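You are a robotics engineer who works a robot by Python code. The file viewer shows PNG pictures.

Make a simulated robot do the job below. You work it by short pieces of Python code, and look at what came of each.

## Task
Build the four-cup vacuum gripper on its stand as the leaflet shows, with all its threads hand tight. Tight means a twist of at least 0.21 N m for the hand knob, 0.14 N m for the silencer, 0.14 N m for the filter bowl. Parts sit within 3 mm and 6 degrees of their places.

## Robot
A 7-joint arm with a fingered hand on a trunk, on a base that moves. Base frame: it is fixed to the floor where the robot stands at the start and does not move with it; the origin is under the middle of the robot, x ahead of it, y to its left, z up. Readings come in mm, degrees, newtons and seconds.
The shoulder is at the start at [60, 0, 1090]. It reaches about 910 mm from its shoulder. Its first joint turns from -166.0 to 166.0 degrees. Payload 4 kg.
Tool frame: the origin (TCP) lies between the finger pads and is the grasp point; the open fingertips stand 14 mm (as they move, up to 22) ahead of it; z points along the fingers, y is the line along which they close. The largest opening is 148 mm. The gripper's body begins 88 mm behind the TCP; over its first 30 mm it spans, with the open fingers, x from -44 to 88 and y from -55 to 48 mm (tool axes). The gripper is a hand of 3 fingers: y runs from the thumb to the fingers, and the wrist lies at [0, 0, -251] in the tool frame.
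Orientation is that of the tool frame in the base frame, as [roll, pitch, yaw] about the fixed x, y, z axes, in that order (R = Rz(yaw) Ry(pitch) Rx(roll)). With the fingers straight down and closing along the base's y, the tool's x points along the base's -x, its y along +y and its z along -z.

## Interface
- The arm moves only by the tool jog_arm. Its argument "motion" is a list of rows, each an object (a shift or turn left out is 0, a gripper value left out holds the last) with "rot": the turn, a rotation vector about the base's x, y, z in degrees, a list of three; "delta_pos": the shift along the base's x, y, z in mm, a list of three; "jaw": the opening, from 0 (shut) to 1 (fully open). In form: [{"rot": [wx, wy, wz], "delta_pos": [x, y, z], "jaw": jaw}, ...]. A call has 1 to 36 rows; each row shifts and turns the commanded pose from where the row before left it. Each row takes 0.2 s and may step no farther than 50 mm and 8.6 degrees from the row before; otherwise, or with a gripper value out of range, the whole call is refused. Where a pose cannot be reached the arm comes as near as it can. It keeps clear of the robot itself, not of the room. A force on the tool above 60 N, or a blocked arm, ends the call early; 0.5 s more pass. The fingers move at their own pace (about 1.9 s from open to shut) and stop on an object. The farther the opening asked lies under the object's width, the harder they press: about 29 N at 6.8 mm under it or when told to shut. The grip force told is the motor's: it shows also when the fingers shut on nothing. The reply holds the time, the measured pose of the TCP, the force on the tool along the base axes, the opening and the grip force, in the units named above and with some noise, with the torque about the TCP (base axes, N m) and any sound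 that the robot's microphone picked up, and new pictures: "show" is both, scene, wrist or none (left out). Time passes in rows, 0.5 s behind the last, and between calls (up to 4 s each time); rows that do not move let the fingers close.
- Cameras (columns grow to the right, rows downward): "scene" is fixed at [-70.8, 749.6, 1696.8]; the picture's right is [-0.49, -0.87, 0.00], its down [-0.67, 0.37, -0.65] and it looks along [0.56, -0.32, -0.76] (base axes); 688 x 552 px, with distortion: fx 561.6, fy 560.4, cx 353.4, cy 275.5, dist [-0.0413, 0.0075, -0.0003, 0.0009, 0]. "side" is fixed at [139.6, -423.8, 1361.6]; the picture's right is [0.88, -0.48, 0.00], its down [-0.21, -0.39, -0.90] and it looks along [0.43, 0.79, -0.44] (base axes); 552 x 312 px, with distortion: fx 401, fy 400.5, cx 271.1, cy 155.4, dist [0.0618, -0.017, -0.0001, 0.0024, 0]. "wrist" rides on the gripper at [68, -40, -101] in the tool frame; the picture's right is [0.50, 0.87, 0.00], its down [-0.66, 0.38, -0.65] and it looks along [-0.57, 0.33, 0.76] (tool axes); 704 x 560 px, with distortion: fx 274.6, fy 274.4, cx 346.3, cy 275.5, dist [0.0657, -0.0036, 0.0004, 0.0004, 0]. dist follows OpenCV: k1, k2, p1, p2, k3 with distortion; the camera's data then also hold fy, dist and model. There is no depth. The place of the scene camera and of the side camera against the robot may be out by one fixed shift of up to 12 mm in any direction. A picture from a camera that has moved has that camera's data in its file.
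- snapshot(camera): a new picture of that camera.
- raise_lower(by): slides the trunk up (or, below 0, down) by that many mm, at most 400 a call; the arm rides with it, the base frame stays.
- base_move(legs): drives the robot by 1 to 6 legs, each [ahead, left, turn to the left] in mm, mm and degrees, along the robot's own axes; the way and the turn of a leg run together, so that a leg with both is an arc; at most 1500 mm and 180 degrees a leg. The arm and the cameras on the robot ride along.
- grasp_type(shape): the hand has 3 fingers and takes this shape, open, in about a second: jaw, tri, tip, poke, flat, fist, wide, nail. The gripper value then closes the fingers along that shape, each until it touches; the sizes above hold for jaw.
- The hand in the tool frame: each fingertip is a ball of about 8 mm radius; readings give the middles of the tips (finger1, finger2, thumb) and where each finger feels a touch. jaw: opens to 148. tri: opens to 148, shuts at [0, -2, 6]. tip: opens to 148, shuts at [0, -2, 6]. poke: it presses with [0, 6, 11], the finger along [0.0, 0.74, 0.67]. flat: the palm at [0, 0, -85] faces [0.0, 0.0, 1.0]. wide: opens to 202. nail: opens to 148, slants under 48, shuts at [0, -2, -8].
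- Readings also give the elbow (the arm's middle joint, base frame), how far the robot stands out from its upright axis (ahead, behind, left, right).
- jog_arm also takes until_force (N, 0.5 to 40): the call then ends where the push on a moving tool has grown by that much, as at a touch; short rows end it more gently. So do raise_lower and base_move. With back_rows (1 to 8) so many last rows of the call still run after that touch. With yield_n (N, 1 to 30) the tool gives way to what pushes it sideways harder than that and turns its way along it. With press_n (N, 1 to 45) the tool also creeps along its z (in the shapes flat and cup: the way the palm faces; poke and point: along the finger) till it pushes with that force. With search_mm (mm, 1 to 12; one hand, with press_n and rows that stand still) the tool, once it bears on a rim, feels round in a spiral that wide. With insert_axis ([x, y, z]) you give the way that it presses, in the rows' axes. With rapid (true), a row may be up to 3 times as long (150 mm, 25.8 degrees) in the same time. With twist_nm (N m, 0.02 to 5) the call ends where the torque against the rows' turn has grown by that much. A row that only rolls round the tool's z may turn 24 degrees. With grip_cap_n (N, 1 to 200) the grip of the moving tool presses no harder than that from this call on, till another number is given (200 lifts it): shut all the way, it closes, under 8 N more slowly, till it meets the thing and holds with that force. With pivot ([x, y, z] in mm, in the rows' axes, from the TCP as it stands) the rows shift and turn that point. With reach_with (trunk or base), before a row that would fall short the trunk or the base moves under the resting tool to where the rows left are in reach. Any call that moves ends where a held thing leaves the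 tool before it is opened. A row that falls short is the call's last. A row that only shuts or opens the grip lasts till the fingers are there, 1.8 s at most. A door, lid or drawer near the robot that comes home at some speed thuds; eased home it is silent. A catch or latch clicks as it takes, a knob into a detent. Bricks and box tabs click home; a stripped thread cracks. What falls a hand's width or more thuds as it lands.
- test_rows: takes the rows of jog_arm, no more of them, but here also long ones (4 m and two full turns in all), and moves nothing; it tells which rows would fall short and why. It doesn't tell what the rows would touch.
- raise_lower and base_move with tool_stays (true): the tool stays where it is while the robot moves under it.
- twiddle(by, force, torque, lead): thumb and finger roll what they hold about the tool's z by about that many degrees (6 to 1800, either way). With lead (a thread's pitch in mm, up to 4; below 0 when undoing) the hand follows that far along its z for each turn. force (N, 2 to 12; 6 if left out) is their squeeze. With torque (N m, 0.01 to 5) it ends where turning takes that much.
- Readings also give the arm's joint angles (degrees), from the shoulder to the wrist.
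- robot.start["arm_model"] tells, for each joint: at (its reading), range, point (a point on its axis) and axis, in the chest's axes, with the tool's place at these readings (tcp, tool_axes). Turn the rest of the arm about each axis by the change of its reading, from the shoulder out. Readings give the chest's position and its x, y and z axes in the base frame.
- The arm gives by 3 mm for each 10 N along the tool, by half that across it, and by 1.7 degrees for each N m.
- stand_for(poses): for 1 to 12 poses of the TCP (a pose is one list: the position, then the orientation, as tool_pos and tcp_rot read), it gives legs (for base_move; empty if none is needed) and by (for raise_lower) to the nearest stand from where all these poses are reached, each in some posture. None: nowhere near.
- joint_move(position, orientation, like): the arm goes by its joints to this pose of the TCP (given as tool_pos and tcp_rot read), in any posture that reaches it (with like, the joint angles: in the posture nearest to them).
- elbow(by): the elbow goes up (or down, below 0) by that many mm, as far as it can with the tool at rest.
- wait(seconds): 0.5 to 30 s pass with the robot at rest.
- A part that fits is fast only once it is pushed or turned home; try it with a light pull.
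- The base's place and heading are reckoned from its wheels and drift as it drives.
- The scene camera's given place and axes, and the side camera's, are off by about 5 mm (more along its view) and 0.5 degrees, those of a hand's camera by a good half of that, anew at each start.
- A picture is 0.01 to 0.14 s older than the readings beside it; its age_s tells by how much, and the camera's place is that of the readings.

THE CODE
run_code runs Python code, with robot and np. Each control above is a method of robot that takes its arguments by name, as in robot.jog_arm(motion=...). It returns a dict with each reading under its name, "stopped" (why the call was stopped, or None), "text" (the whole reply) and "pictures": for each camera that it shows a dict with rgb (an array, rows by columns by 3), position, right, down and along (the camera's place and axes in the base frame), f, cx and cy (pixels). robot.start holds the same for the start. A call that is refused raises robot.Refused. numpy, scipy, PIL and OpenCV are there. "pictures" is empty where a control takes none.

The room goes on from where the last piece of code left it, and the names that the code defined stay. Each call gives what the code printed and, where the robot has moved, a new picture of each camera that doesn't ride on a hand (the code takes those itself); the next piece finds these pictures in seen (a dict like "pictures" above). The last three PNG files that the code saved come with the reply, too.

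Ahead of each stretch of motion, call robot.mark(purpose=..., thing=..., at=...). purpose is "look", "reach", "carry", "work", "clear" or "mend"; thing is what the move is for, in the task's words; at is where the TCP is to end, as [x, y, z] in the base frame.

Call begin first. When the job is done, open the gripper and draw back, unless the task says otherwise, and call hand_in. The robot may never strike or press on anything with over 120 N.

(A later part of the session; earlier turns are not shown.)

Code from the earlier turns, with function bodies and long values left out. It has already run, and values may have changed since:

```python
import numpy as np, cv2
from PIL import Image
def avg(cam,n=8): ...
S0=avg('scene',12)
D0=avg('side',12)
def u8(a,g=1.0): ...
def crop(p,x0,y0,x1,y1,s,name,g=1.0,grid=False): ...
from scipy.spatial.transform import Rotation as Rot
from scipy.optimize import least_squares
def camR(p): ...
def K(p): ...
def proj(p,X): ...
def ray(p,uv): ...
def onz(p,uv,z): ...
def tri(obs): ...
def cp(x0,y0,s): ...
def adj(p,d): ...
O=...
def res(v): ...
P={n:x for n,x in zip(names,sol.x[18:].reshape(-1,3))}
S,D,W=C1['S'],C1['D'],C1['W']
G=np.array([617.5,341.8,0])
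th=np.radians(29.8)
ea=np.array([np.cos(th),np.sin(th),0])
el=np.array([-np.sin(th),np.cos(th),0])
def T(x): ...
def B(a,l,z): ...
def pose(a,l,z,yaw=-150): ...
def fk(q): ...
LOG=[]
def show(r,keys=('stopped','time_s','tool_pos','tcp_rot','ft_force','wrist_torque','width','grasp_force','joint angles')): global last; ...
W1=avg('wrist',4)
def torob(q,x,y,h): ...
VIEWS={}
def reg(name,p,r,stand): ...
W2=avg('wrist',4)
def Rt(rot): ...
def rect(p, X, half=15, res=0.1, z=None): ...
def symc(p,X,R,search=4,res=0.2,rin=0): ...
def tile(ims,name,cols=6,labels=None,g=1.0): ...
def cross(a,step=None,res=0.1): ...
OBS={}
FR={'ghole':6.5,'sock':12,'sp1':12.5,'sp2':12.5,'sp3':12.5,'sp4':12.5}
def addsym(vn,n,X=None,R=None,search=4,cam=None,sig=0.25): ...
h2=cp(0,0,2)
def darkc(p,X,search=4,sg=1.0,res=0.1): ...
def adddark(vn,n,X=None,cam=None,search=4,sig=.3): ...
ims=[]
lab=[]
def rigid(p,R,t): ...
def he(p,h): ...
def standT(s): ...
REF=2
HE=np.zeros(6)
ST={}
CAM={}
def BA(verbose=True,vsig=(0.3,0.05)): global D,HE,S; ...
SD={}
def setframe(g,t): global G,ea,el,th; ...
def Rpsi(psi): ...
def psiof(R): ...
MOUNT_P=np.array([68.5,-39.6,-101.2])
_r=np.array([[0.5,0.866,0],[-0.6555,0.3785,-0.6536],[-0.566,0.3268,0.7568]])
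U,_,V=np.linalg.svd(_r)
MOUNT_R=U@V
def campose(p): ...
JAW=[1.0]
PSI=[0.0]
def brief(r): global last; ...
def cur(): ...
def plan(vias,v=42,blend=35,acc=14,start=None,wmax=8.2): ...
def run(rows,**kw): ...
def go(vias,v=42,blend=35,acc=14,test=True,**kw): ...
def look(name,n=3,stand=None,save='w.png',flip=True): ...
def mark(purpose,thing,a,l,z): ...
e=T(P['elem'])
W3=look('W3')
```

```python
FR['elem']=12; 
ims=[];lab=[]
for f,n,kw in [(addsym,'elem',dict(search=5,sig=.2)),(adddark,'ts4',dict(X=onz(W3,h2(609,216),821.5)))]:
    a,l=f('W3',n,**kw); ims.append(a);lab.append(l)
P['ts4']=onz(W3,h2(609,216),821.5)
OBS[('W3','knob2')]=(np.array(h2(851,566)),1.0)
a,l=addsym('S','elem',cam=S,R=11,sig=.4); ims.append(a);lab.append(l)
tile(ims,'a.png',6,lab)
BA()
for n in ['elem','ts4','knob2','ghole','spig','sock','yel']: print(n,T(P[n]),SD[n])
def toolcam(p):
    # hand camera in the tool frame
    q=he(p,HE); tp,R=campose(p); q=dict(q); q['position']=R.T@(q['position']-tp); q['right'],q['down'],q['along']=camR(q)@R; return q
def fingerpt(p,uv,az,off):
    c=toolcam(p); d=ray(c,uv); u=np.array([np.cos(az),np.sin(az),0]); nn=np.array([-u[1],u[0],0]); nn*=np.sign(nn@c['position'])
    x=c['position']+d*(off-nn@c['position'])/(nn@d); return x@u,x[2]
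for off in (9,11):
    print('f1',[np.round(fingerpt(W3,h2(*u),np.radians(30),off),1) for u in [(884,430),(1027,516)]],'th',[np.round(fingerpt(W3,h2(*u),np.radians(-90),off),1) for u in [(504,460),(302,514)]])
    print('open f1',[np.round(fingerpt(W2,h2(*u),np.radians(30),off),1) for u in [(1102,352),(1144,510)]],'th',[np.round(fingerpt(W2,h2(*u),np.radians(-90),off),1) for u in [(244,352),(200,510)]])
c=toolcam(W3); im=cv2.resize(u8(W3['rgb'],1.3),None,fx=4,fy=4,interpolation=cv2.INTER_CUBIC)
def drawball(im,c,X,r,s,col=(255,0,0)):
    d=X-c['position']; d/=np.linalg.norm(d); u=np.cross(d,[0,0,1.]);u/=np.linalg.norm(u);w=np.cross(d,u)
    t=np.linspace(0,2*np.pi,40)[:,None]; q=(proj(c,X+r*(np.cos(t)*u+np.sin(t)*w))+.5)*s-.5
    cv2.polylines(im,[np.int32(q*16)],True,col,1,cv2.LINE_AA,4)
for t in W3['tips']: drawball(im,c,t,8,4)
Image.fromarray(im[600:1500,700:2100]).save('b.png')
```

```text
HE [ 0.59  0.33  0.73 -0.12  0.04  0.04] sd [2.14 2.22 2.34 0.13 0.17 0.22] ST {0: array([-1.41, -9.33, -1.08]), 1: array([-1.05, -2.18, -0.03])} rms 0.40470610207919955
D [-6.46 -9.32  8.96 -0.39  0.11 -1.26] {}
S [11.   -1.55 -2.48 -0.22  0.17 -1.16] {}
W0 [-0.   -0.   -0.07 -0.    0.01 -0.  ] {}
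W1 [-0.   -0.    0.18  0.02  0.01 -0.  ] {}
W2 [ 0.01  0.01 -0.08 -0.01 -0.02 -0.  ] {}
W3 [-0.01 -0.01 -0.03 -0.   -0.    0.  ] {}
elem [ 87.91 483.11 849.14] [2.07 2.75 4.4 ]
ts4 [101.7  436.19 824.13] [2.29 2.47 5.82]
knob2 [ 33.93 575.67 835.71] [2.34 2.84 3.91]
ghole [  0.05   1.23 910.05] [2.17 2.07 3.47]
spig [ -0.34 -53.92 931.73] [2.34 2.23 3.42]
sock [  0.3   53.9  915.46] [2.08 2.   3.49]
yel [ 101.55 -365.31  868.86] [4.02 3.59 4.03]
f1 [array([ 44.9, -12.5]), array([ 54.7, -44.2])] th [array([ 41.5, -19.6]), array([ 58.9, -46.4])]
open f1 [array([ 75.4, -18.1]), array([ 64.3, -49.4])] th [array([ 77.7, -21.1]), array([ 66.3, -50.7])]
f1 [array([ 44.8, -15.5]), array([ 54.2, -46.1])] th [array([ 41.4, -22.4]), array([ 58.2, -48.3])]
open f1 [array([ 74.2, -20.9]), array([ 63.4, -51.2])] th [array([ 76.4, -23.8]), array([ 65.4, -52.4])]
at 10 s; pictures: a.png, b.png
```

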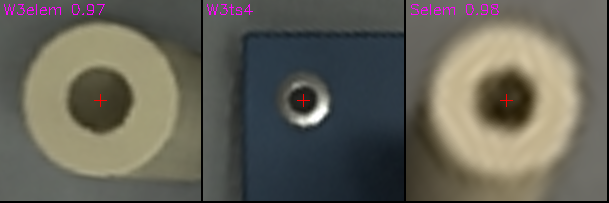

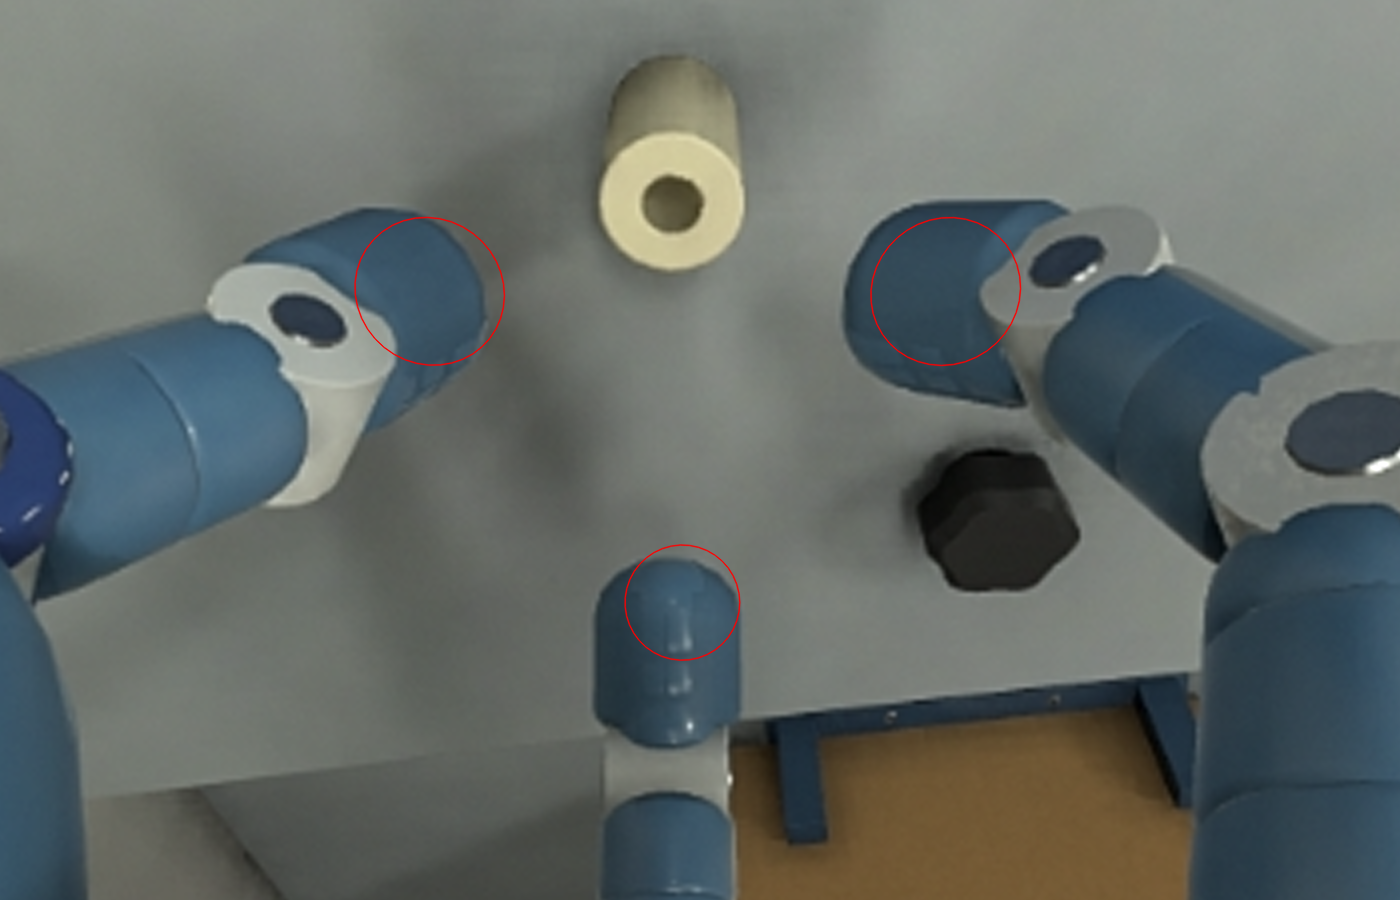

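```python
TOOLOBS=[]
c4=cp(175,150,4)
for t,uv in zip(W3['tips'],[(938,297),(668,630),(397,300)]):
    u=np.r_[t[:2],0];u/=np.linalg.norm(u)
    TOOLOBS.append(('W3',t+1.15*u+[0,0,-1.6],np.array(c4(*uv)),np.array([1.0,3.0])))
import inspect
def BA(verbose=True,vsig=(0.3,0.05)):
    global HE,S,D
    vs=sorted({v for v,n in OBS}); cnt={}
    for v,n in OBS: cnt[n]=cnt.get(n,0)+1
    ns=[n for n in cnt if cnt[n]>1]; sts=sorted({VIEWS[v]['stand'] for v in vs}-{-1,REF})
    iv={v:6+3*len(sts)+6*i for i,v in enumerate(vs)}; o=6+3*len(sts)+6*len(vs); ip={n:o+3*i for i,n in enumerate(ns)}
    byv={v:[(n,)+OBS[(v,n)] for n in ns if (v,n) in OBS] for v in vs}
    tob=[(VIEWS[v],campose(VIEWS[v])[0]+campose(VIEWS[v])[1]@X,uv,sg) for v,X,uv,sg in TOOLOBS]
    def cam(x,v):
        p=VIEWS[v]
        if p['stand']>=0:
            p=he(p,x[:6])
            if p['stand']!=REF: k=6+3*sts.index(p['stand']); p=rigid(p,*standT(x[k:k+3]))
        return adj(p,x[iv[v]:iv[v]+6])
    cache={}
    def f(x):
        r=[x[:3]/2.5,x[3:6]/.3]
        for i in range(len(sts)): r.append(x[6+3*i:9+3*i]/[20,20,2])
        k0=x[:6].tobytes()
        if k0 not in cache: cache[k0]=np.concatenate([(proj(he(p,x[:6]),X)[0]-uv)/sg for p,X,uv,sg in tob])
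        r.append(cache[k0])
        for v in vs:
            r.append(x[iv[v]:iv[v]+6]/(np.array([20,20,10,.5,.5,1.5]) if VIEWS[v]['stand']<0 else np.repeat(vsig,3)))
            if byv[v]:
                X=np.array([x[ip[n]:ip[n]+3] for n,_,_ in byv[v]]); key=(v,x[:6+3*len(sts)].tobytes(),x[iv[v]:iv[v]+6].tobytes(),X.tobytes())
                if key not in cache: cache[key]=((proj(cam(x,v),X)-np.array([u for _,u,_ in byv[v]]))/np.array([s for _,_,s in byv[v]])[:,None]).ravel()
                r.append(cache[key])
        return np.concatenate(r)
    x0=np.r_[HE,np.concatenate([ST.get(s,np.zeros(3)) for s in sts]),np.concatenate([VD.get(v,np.zeros(6)) for v in vs]),np.concatenate([P[n] for n in ns])]
    s=least_squares(f,x0,x_scale='jac',max_nfev=8); s=least_squares(f,s.x,loss='soft_l1',f_scale=1.5,x_scale='jac',max_nfev=8)
    x=s.x; HE=x[:6].copy(); CAM.update({v:cam(x,v) for v in vs}); S,D=CAM['S'],CAM['D']
    for v in vs: VD[v]=x[iv[v]:iv[v]+6].copy()
    for i,k in enumerate(sts): ST[k]=x[6+3*i:9+3*i].copy()
    sd=np.sqrt(np.diag(np.linalg.pinv(s.jac.T@s.jac)))
    for n in ns: P[n]=x[ip[n]:ip[n]+3].copy(); SD[n]=sd[ip[n]:ip[n]+3]
    print('HE',HE,'sd',sd[:6],'ST',ST,'rms',np.std(s.fun))
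    if verbose:
        for v in vs:
            bad={n:np.round(proj(CAM[v],P[n])[0]-u,1).tolist() for n,u,sg in byv[v] if np.abs(proj(CAM[v],P[n])[0]-u).max()>2*sg}
            if bad or (VIEWS[v]['stand']>=0 and np.abs(VD[v][:3]).max()>.3): print(v,VD[v],bad)
VD={}
BA()
for n in ['elem','ts4','knob2','ghole','spig','sock','yel']: print(n,T(P[n]),SD[n])
def drawcyl(im,c,X,r,z0,z1,s,off=(0,0),col=(255,0,0),ax=None):
    t=np.linspace(0,2*np.pi,60)[:,None]
    for z in (z0,z1):
        q=(proj(c,np.r_[X[:2],z]+r*(np.cos(t)*ea+np.sin(t)*el))-off+.5)*s-.5
        cv2.polylines(im,[np.int32(q*16)],True,col,1,cv2.LINE_AA,4)
def zoom(p,x0,y0,x1,y1,s,g=1.2): return np.ascontiguousarray(cv2.resize(u8(p['rgb'][y0:y1,x0:x1],g),None,fx=s,fy=s,interpolation=cv2.INTER_CUBIC))
im=zoom(W3,300,150,390,230,10); drawcyl(im,CAM['W3'],P['elem'],11.5,P['elem'][2]-30,P['elem'][2],10,(300,150)); Image.fromarray(im).save('a.png')
```

```text
HE [ 2.61 -0.37  1.27 -0.11  0.06 -0.  ] sd [0.41 0.85 1.11 0.13 0.13 0.19] ST {0: array([-0.63, -9.09, -1.08]), 1: array([-0.78, -2.16, -0.03])} rms 0.408242921873309
elem [ 85.75 482.69 849.55] [0.65 1.73 3.39]
ts4 [ 99.43 436.12 824.98] [0.7  1.4  4.87]
knob2 [ 32.05 574.86 835.96] [1.64 1.8  2.85]
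ghole [ -1.27   2.65 910.34] [1.   0.93 2.22]
spig [ -1.61 -52.3  931.94] [1.17 1.06 2.18]
sock [ -1.07  55.13 915.71] [0.92 0.94 2.27]
yel [ 100.23 -362.48  869.28] [2.87 2.03 2.81]
at 10 s; pictures: a.png
```

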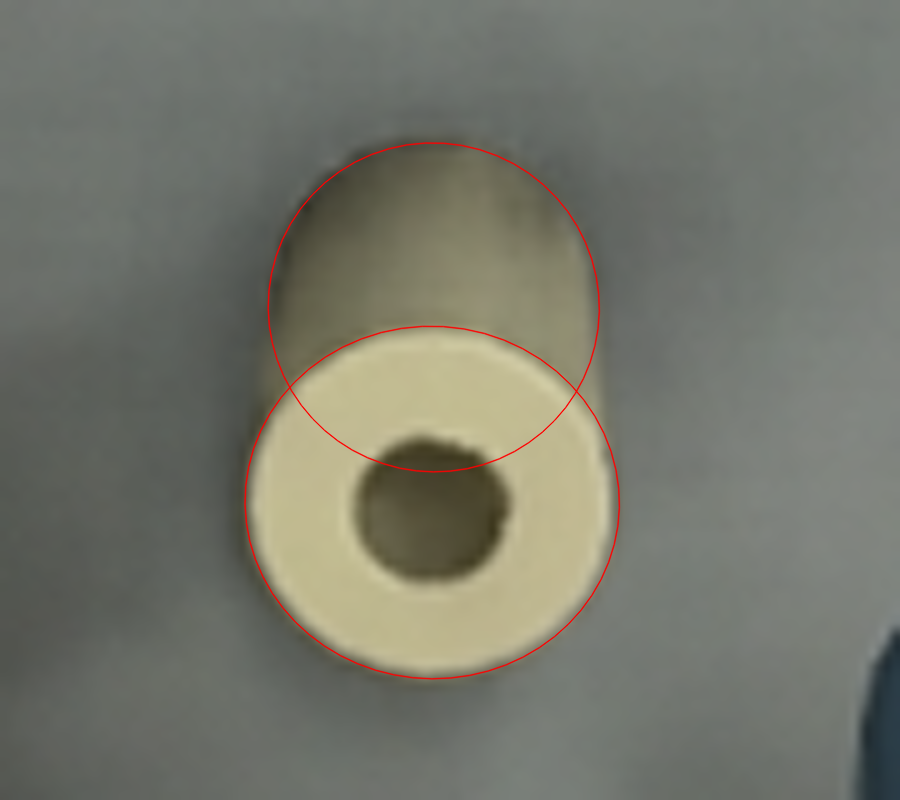

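```python
e=T(P['elem'])
go([(e[0],e[1],847,50,36)],v=30,acc=10)
W4=look('W4')
ims=[];lab=[]
for f,n,kw in [(addsym,'elem',dict(search=4,sig=.25))]:
    a,l=f('W4',n,cam=CAM['W4'],**kw); ims.append(a);lab.append(l)
a,l=adddark('W4','ts4',cam=CAM['W4']); ims.append(a);lab.append(l)
tile(ims,'a.png',6,lab)
BA()
for n in ['elem','ts4','knob2','ghole','spig','sock','yel']: print(n,T(P[n]),SD[n])
```

```text
t=11.6 T=[ 87.15 485.22 848.2 ] psi=49.9 tilt=[ 0.37 -0.18] F=[ 0.82 -0.79  0.  ] M=[0.02, 0.02, 0.01] w=35.5 g=0.0 q=[-53.4, 63.0, -6.2, 65.6, 6.5, 51.7, -92.4] trunk=5.0  ["joints allow a turn about the tool's z of: [290.0, -110.0]"]
W4 camTCP [ 85.24 484.22 848.15] psi 49.99 tilt [ 0.42 -0.18] tips [[22.1, 13.4, 5.6], [-21.3, 12.9, 5.2], [-0.2, -26.1, 5.7]]
HE [ 2.55 -0.51  1.23 -0.17  0.09  0.03] sd [0.39 0.85 1.11 0.12 0.13 0.17] ST {0: array([-0.55, -8.55, -1.07]), 1: array([-0.69, -1.95, -0.02])} rms 0.4404597863943338
W3 [-0.19  0.37  0.02  0.02  0.02 -0.01] {}
W4 [ 0.18 -0.37 -0.04 -0.02 -0.02  0.01] {}
elem [ 85.66 482.44 851.25] [0.52 1.26 1.86]
ts4 [ 98.84 436.45 826.79] [0.56 1.22 3.14]
knob2 [ 32.22 574.57 837.14] [1.16 1.45 1.92]
ghole [ -1.21   2.93 911.01] [0.96 0.9  1.79]
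spig [ -1.58 -51.94 932.57] [1.1  1.   1.82]
sock [ -1.01  55.33 916.43] [0.89 0.94 1.82]
yel [ 100.03 -361.67  869.92] [2.47 1.82 2.54]
at 12 s; pictures: scene, side, w.png, a.png
```

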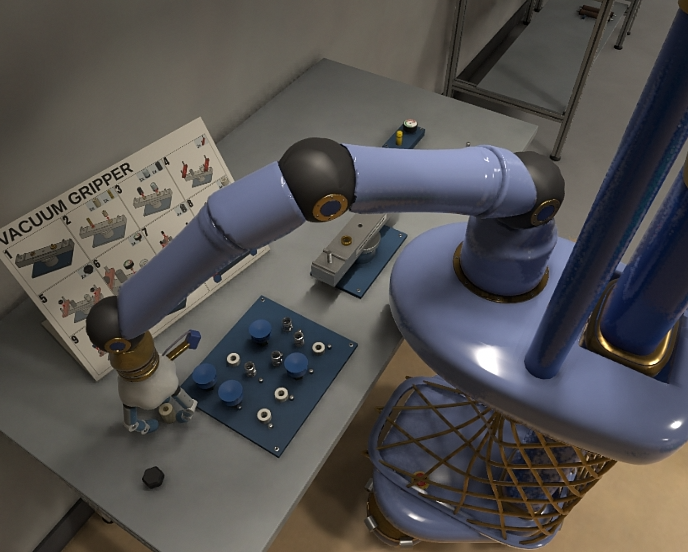

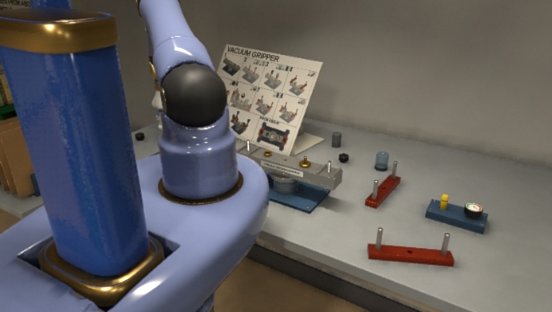

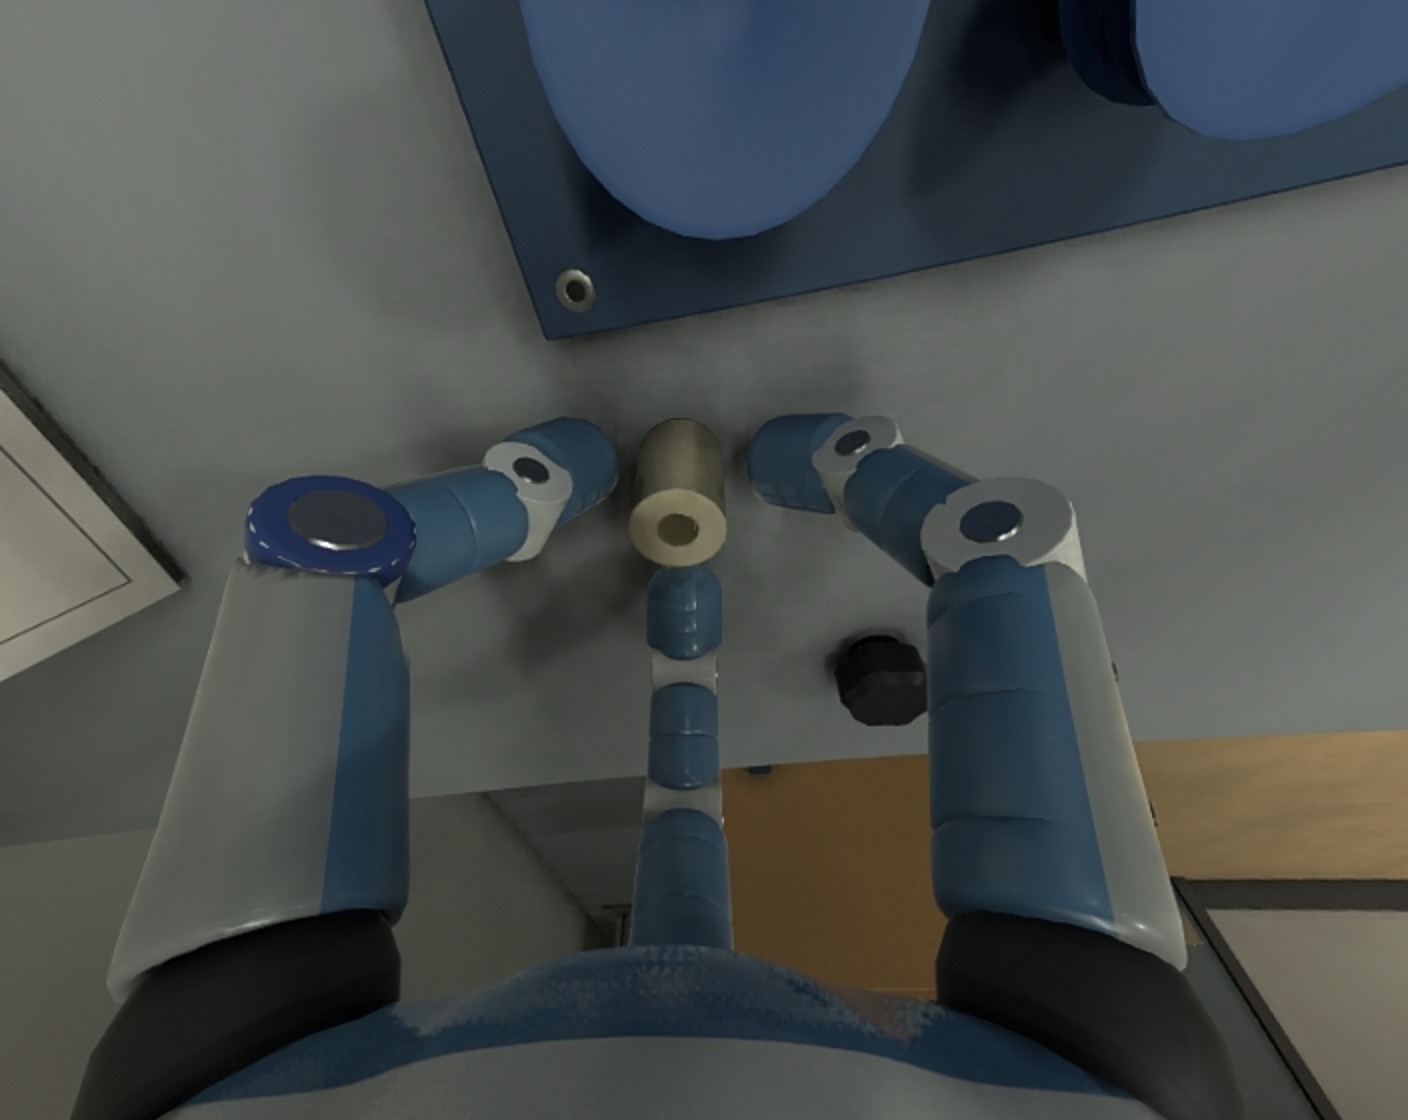

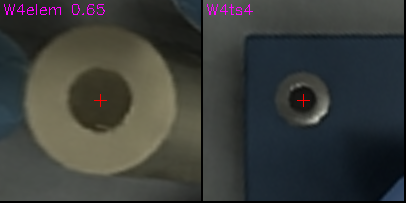

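```python
def vec(a,l,z): return [round(float(x),3) for x in a*ea+l*el+np.array([0,0,z])]
r=run([{'delta_pos':vec(0.5,-1.3,0),'jaw':30/148},{'jaw':0.0},{},{}],grip_cap_n=10)
W5=look('W5')
```

```text
t=13.4 T=[ 87.5  482.53 849.6 ] psi=49.9 tilt=[ 0.37 -0.18] F=[ 0.41  0.12 -0.6 ] M=[-0.02, -0.01, -0.02] w=19.3 g=10.3 q=[-53.3, 62.6, -6.1, 66.2, 6.4, 51.4, -92.6] trunk=5.0  ['mean force: [-0.05, 0.01, -0.05]', 'touch: [[8.8, 3.8, 4.7], [-8.8, 4.5, 5.0], [-1.0, -11.1, 5.8]]', "joints allow a turn about the tool's z of: [290.0, -110.0]"]
W5 camTCP [ 85.72 482.17 848.37] psi 49.92 tilt [ 0.38 -0.16] tips [[13.1, 7.8, 4.5], [-12.2, 7.5, 5.0], [-0.3, -17.3, 4.9]]
at 13 s; pictures: scene, side, w.png
```

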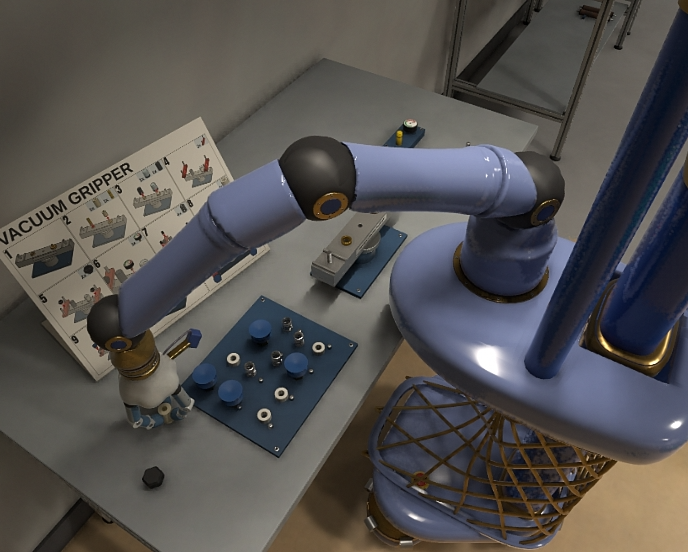

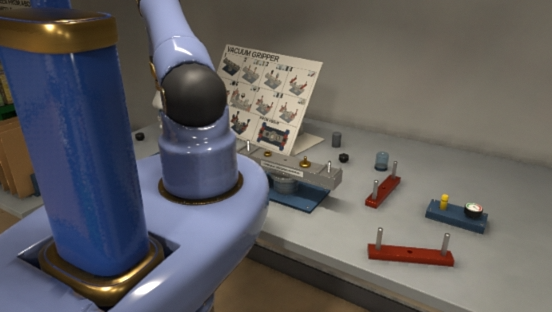

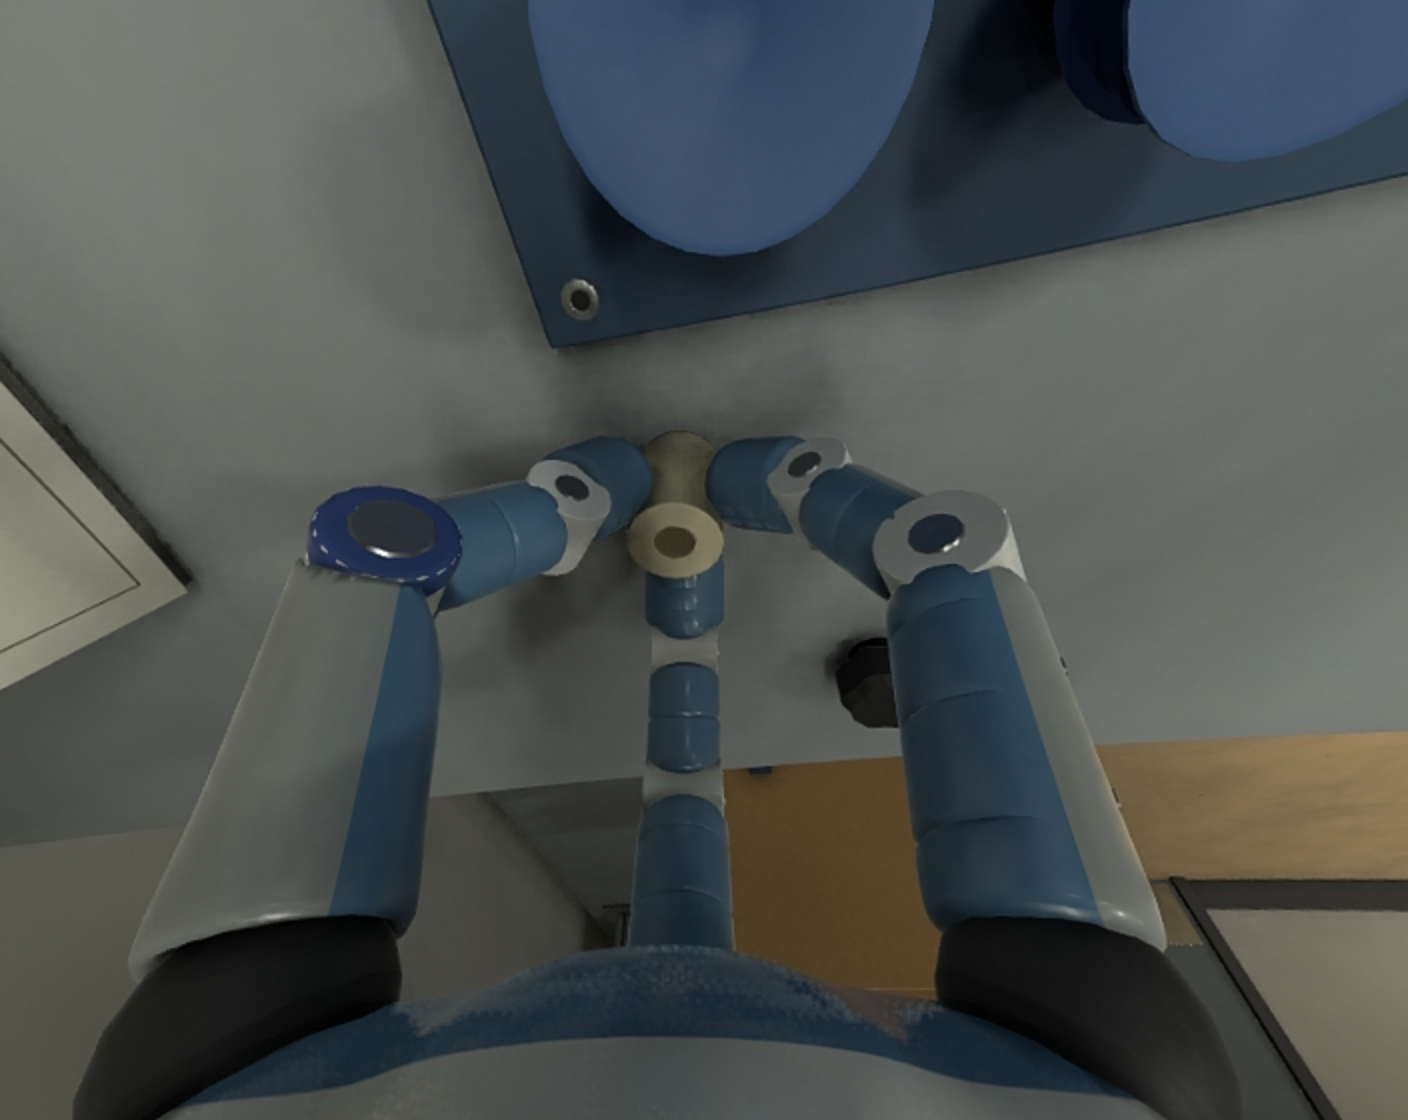

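```python
s=T(P['spig'])
mark('carry','filter element',s[0],s[1],943)
go([(86,482,950,48),(10,140,1015,12),(s[0],s[1],993,-5)],blend=[55,120])
W6=look('W6')
```

```text
t=17.6 T=[ -2.7  -52.26 994.9 ] psi=-4.9 tilt=[-0.21 -0.08] F=[-0.37 -0.25 -0.7 ] M=[-0.02, 0.02, 0.0] w=18.9 g=10.6 q=[-17.8, 7.6, -35.5, 136.6, 7.0, 37.6, -107.3] trunk=5.0  ['touch: [[9.2, 3.1, 4.3], [-8.9, 3.5, 5.3], [-0.6, -13.0, 6.3]]', "joints allow a turn about the tool's z of: [340.0, -70.0]"]
W6 camTCP [ -2.4  -52.83 994.44] psi -4.88 tilt [-0.18 -0.06] tips [[12.6, 6.2, 5.1], [-13.2, 6.5, 5.1], [-0.5, -18.1, 5.6]]
at 18 s; pictures: scene, side, w.png
```

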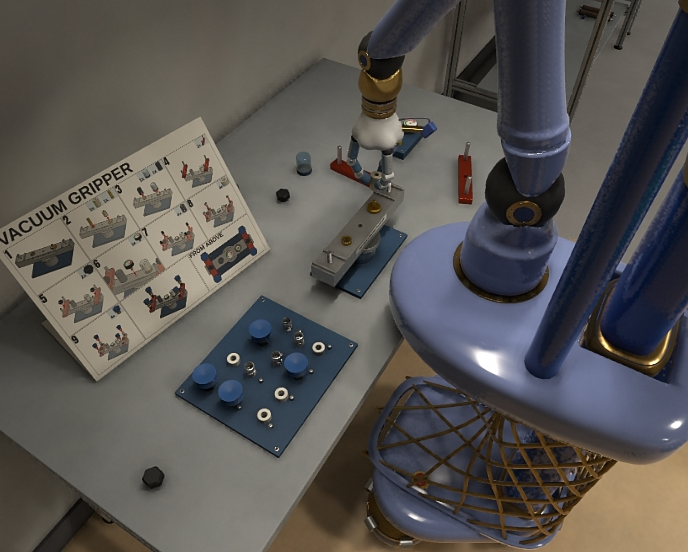

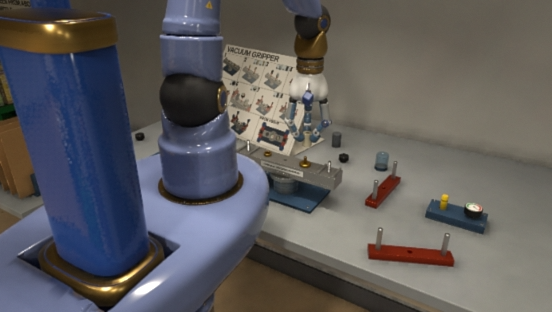

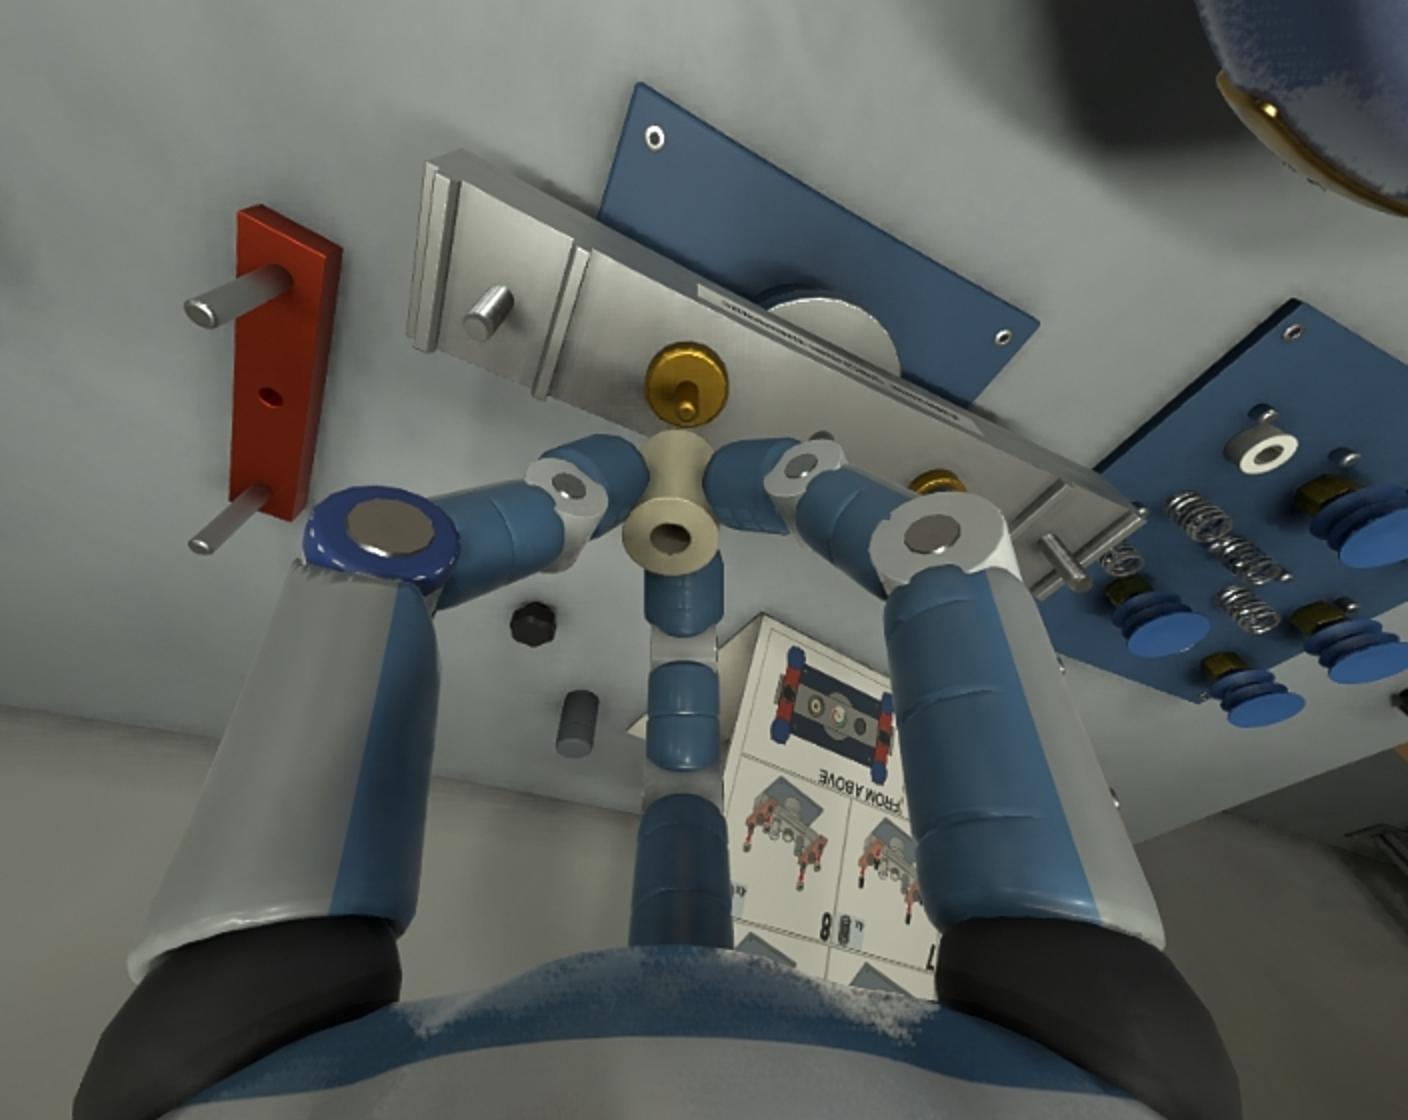

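```python
from scipy.ndimage import map_coordinates, gaussian_filter
def basis(ax,c,X):
    ax=ax/np.linalg.norm(ax); u=c['position']-X; u=u-ax*(u@ax); dist=np.linalg.norm(u); u/=dist; return ax,u,np.cross(ax,u),dist
def arc(c,X,ax,r,a0=-180,a1=180,n=None):
    # angle 0 faces the camera
    ax,u,w,_=basis(ax,c,X); t=np.radians(np.linspace(a0,a1,n or max(5,int(abs(a1-a0)/8))))[:,None]
    return X+r*(np.cos(t)*u+np.sin(t)*w)
def side(c,X,ax,r,h0,h1,sgn,n=10):
    ax,u,w,dist=basis(ax,c,X); t=np.arccos(r/dist)*sgn
    return X+r*(np.cos(t)*u+np.sin(t)*w)+np.linspace(h0,h1,n)[:,None]*ax
def edgefit(items,x0,sig,rng=(3,2,1.2,1.2),esig=0.35,thr=2.0):
    """items: list of (cam, rgb, fn(x,cam)->list of 3D polylines)"""
    x0=np.array(x0,float); x=x0.copy(); sig=np.array(sig,float)
    sm=[gaussian_filter(np.sqrt(np.maximum(np.asarray(im,np.float32),0))*16,(0.5,0.5,0)) for _,im,_ in items]
    for k in rng:
        M=[]
        for (c,_,fn),im in zip(items,sm):
            cur_=[proj(c,q) for q in fn(x,c)]; U=np.vstack(cur_); Tn=np.vstack([np.gradient(u,axis=0) for u in cur_]); Tn/=np.linalg.norm(Tn,axis=1)[:,None]+1e-9
            N=np.c_[-Tn[:,1],Tn[:,0]]; s=np.arange(-k-.5,k+.51,.1); Q=U[:,None]+s[None,:,None]*N[:,None]
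            v=np.stack([map_coordinates(im[...,ch],[Q[...,1],Q[...,0]],order=3,mode='nearest') for ch in range(3)],-1)
            g=np.linalg.norm(v[:,10:]-v[:,:-10],axis=-1); ss=s[5:-5]; j=g.argmax(1); gm=g.max(1)
            ok=(j>0)&(j<len(ss)-1)&(gm>thr)
            M.append((U+ss[j][:,None]*N,N,ok*np.clip(gm/10,0.3,1)))
        def f(y):
            r=[(y-x0)/sig]
            for (c,_,fn),(E,N,w) in zip(items,M):
                r.append(((proj(c,np.vstack(fn(y,c)))-E)*N).sum(1)*w/esig)
            return np.concatenate(r)
        s_=least_squares(f,x,loss='soft_l1',x_scale=np.minimum(sig,1)); x=s_.x
    edgefit.M=M; edgefit.sd=np.sqrt(np.diag(np.linalg.pinv(s_.jac.T@s_.jac))); edgefit.rms=np.sqrt(np.mean(s_.fun[len(x):]**2))*esig
    return x
def overlay(c,rgb,curves,s=8,pad=14,E=None,g=1.2,box=None):
    U=[proj(c,q) for q in curves]; A=np.vstack(U)
    x0,y0=np.maximum(np.floor(A.min(0))-pad,0).astype(int); x1,y1=(np.ceil(A.max(0))+pad).astype(int)
    if box: x0,y0,x1,y1=box
    im=zoom({'rgb':rgb},x0,y0,x1,y1,s,g)
    for u in U: cv2.polylines(im,[np.int32(((u-[x0,y0]+.5)*s-.5)*16)],False,(255,0,0),1,cv2.LINE_AA,4)
    if E is not None:
        for e,w in zip(E[0],E[2]):
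            if w>0: cv2.circle(im,tuple(np.int32((e-[x0,y0]+.5)*s-.5).tolist()),1,(0,255,0),-1)
    return im
def axis_t(tx,ty): 
    a=np.array([np.radians(tx),np.radians(ty),1.]); return a/np.linalg.norm(a)
# element in the tool frame: x = top centre(3), tilt(2), r, rhole, length
def m_elem(x,c):
    ax=axis_t(x[3],x[4]); X=x[:3]
    return [arc(c,X,ax,x[5]),arc(c,X,ax,x[6]),arc(c,X+ax*x[7],ax,x[5],-55,55)]
ims=[]
x=edgefit([(toolcam(W4),W4['rgb'],lambda x,c:m_elem(x,c)+[side(c,x[:3],axis_t(x[3],x[4]),x[5],5,27,s) for s in(1,-1)])],[0,-1,-2,0,0,11.2,4.7,30],[2,2,1.5,.3,.3,.5,.5,2]); print('W4',x,edgefit.sd,edgefit.rms)
ims.append(overlay(toolcam(W4),W4['rgb'],m_elem(x,toolcam(W4)),6,E=edgefit.M[0])); xe=x
for p in (W5,W6):
    c=toolcam(p); x=edgefit([(c,p['rgb'],m_elem)],np.r_[-.5,-2.5,-2,1,3,xe[5:]],[2,2,1.5,5,5,.01,.01,.01]); print(x,edgefit.sd,edgefit.rms,'bottom',x[:3]+axis_t(x[3],x[4])*x[7])
    ims.append(overlay(c,p['rgb'],m_elem(x,c),6,E=edgefit.M[0]))
tile(ims,'a.png',3)
crop(W6,200,60,560,310,4,'b.png',1.1)
```

```text
W4 [-0.07 -0.99 -2.29 -0.15  0.31 11.15  4.7  32.67] [0.88 0.46 1.24 0.25 0.18 0.14 0.07 0.54] 0.20173856147973718
[-2.4  -0.58  0.56 -1.84 -2.35 11.15  4.7  32.67] [0.37 0.18 0.56 0.38 0.49 0.01 0.01 0.01] 0.261841036448529 bottom [-3.45 -1.92 33.18]
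[-1.6  -2.02 -1.19 -1.84  1.11 11.15  4.7  32.67] [0.4  0.21 0.59 0.68 0.74 0.01 0.01 0.01] 0.3355228575211599 bottom [-2.65 -1.38 31.45]
at 18 s; pictures: a.png, b.png
```

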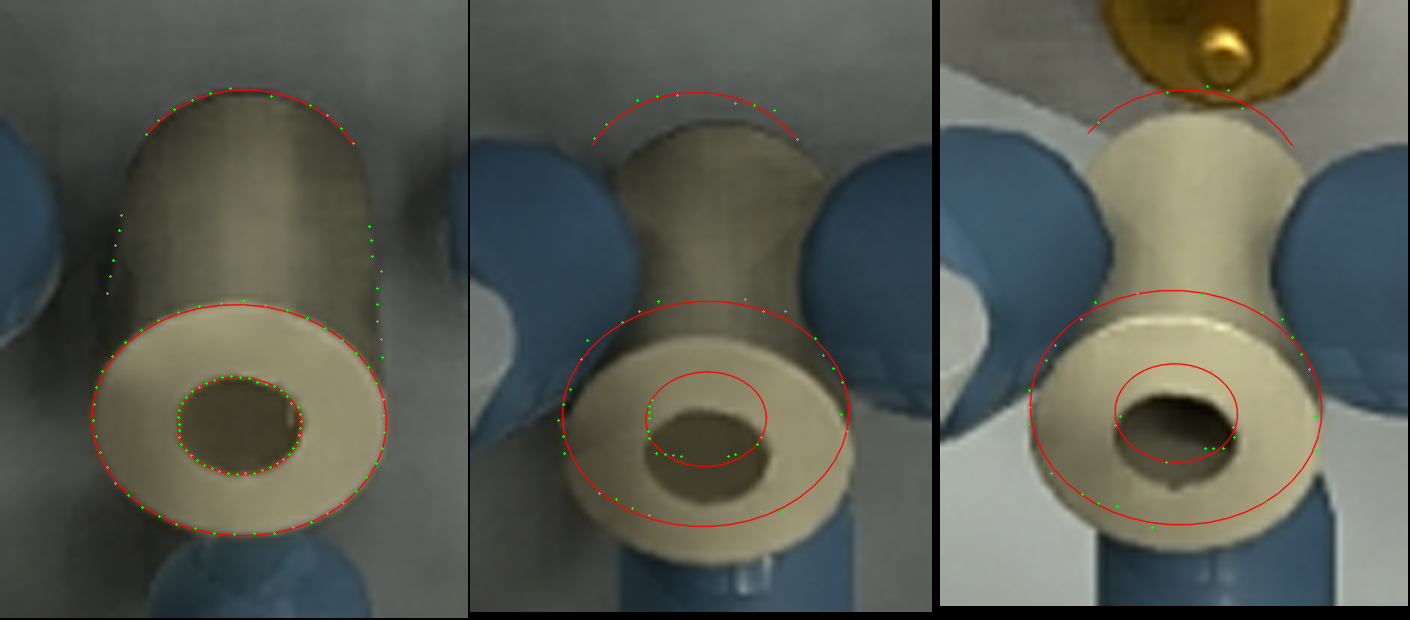

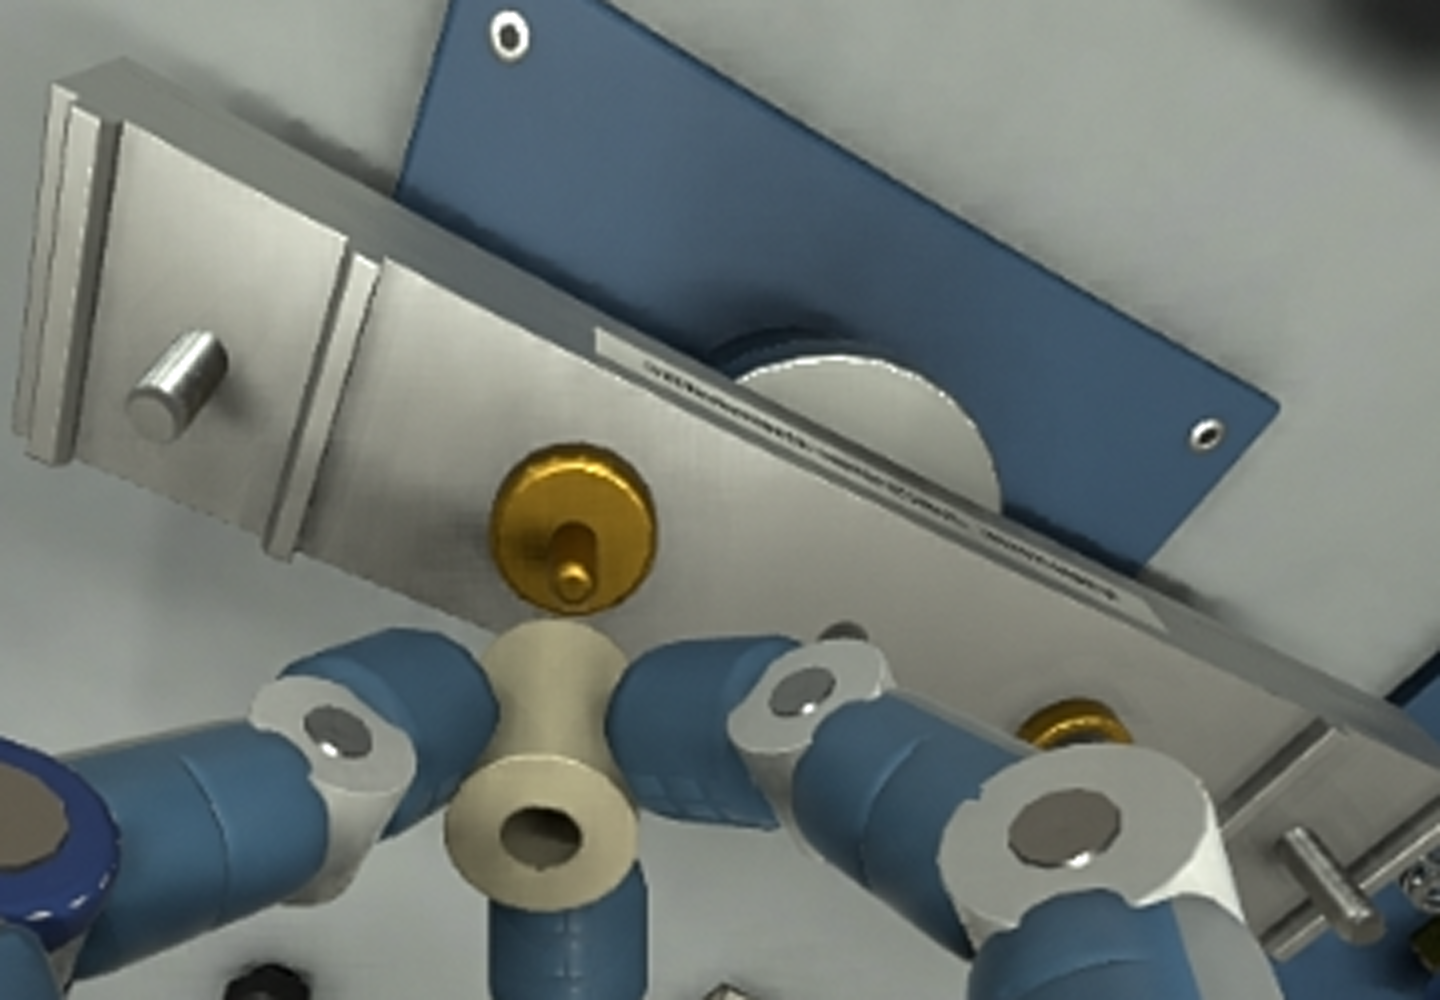

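```python
ims=[]
for p,uv,t in ((W5,h2(676,541),(0,1)),(W6,h2(670,536),(1,3))):
    c=toolcam(p); X=onz(c,uv,-3)
    x=edgefit([(c,p['rgb'],m_elem)],np.r_[X,t,xe[5:]],[2,2,1.5,5,5,.01,.01,.01]); print(x,edgefit.sd,edgefit.rms,'bottom',x[:3]+axis_t(x[3],x[4])*x[7])
    ims.append(overlay(c,p['rgb'],m_elem(x,c),6,E=edgefit.M[0]))
tile(ims,'a.png',3); xel=x
c6=cp(200,60,4)
ims=[];lab=[]
for n in ['ps1','ps2','ts1']:
    a,l=adddark('W6',n,cam=CAM['W6']); ims.append(a);lab.append(l)
a,l=addsym('W6','sp1',cam=CAM['W6']); ims.append(a);lab.append(l)
OBS[('W6','spig')]=(np.array(c6(572,584)),.4); OBS[('W6','studRtop')]=(np.array(c6(153,420)),.4); OBS[('W6','studLtop')]=(np.array(c6(1366,926)),.5)
for n,xy in {'Bnear':(200,314),'Bfar':(200,546),'Bh':(270,397),'knob1':(531,629),'sil':(573,747),'cup1':(1168,635),'cup4':(1266,710)}.items(): OBS[('W6',n)]=(np.array(h2(*xy)),0.6)
tile(ims,'b.png',6,lab)
BA()
for n in ['elem','ts4','knob2','ghole','spig','sock','yel','studRtop','studLtop']: print(n,T(P[n]),SD[n])
```

```text
[-3.18  0.   -2.87 -0.28  0.82 11.15  4.7  32.67] [0.16 0.09 0.21 0.21 0.22 0.01 0.01 0.01] 0.22839327671244566 bottom [-3.34  0.47 29.8 ]
[-2.7  -1.49 -2.89 -1.26  2.67 11.16  4.65 32.67] [0.17 0.09 0.23 0.19 0.23 0.01 0.04 0.01] 0.32609491719595374 bottom [-3.42  0.03 29.73]
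HE [ 2.48 -0.75  1.06 -0.25  0.13 -0.  ] sd [0.38 0.83 1.09 0.09 0.12 0.12] ST {0: array([ 0.78, -7.17, -1.04]), 1: array([-0.45, -1.59, -0.02])} rms 0.48539279314531253
W1 [-0.   -0.    0.43  0.02  0.   -0.  ] {}
W2 [-0.03  0.03 -0.07 -0.01 -0.03 -0.  ] {'studLtop': [1.9, 0.1]}
elem [ 85.47 481.59 852.51] [0.49 1.11 1.64]
ts4 [ 98.36 435.9  829.12] [0.54 1.11 2.7 ]
knob2 [ 32.25 573.43 838.26] [1.05 1.25 1.72]
ghole [ -1.16   2.99 912.89] [0.68 0.82 1.41]
spig [ -1.39 -51.65 934.54] [0.73 0.83 1.4 ]
sock [ -1.    55.18 918.27] [0.65 0.87 1.47]
yel [  99.84 -359.79  872.61] [2.   1.35 1.95]
studRtop [  -0.98 -114.12  939.78] [0.91 0.82 1.53]
studLtop [ -1.81 114.99 938.7 ] [0.62 1.04 1.37]
at 18 s; pictures: a.png, b.png
```

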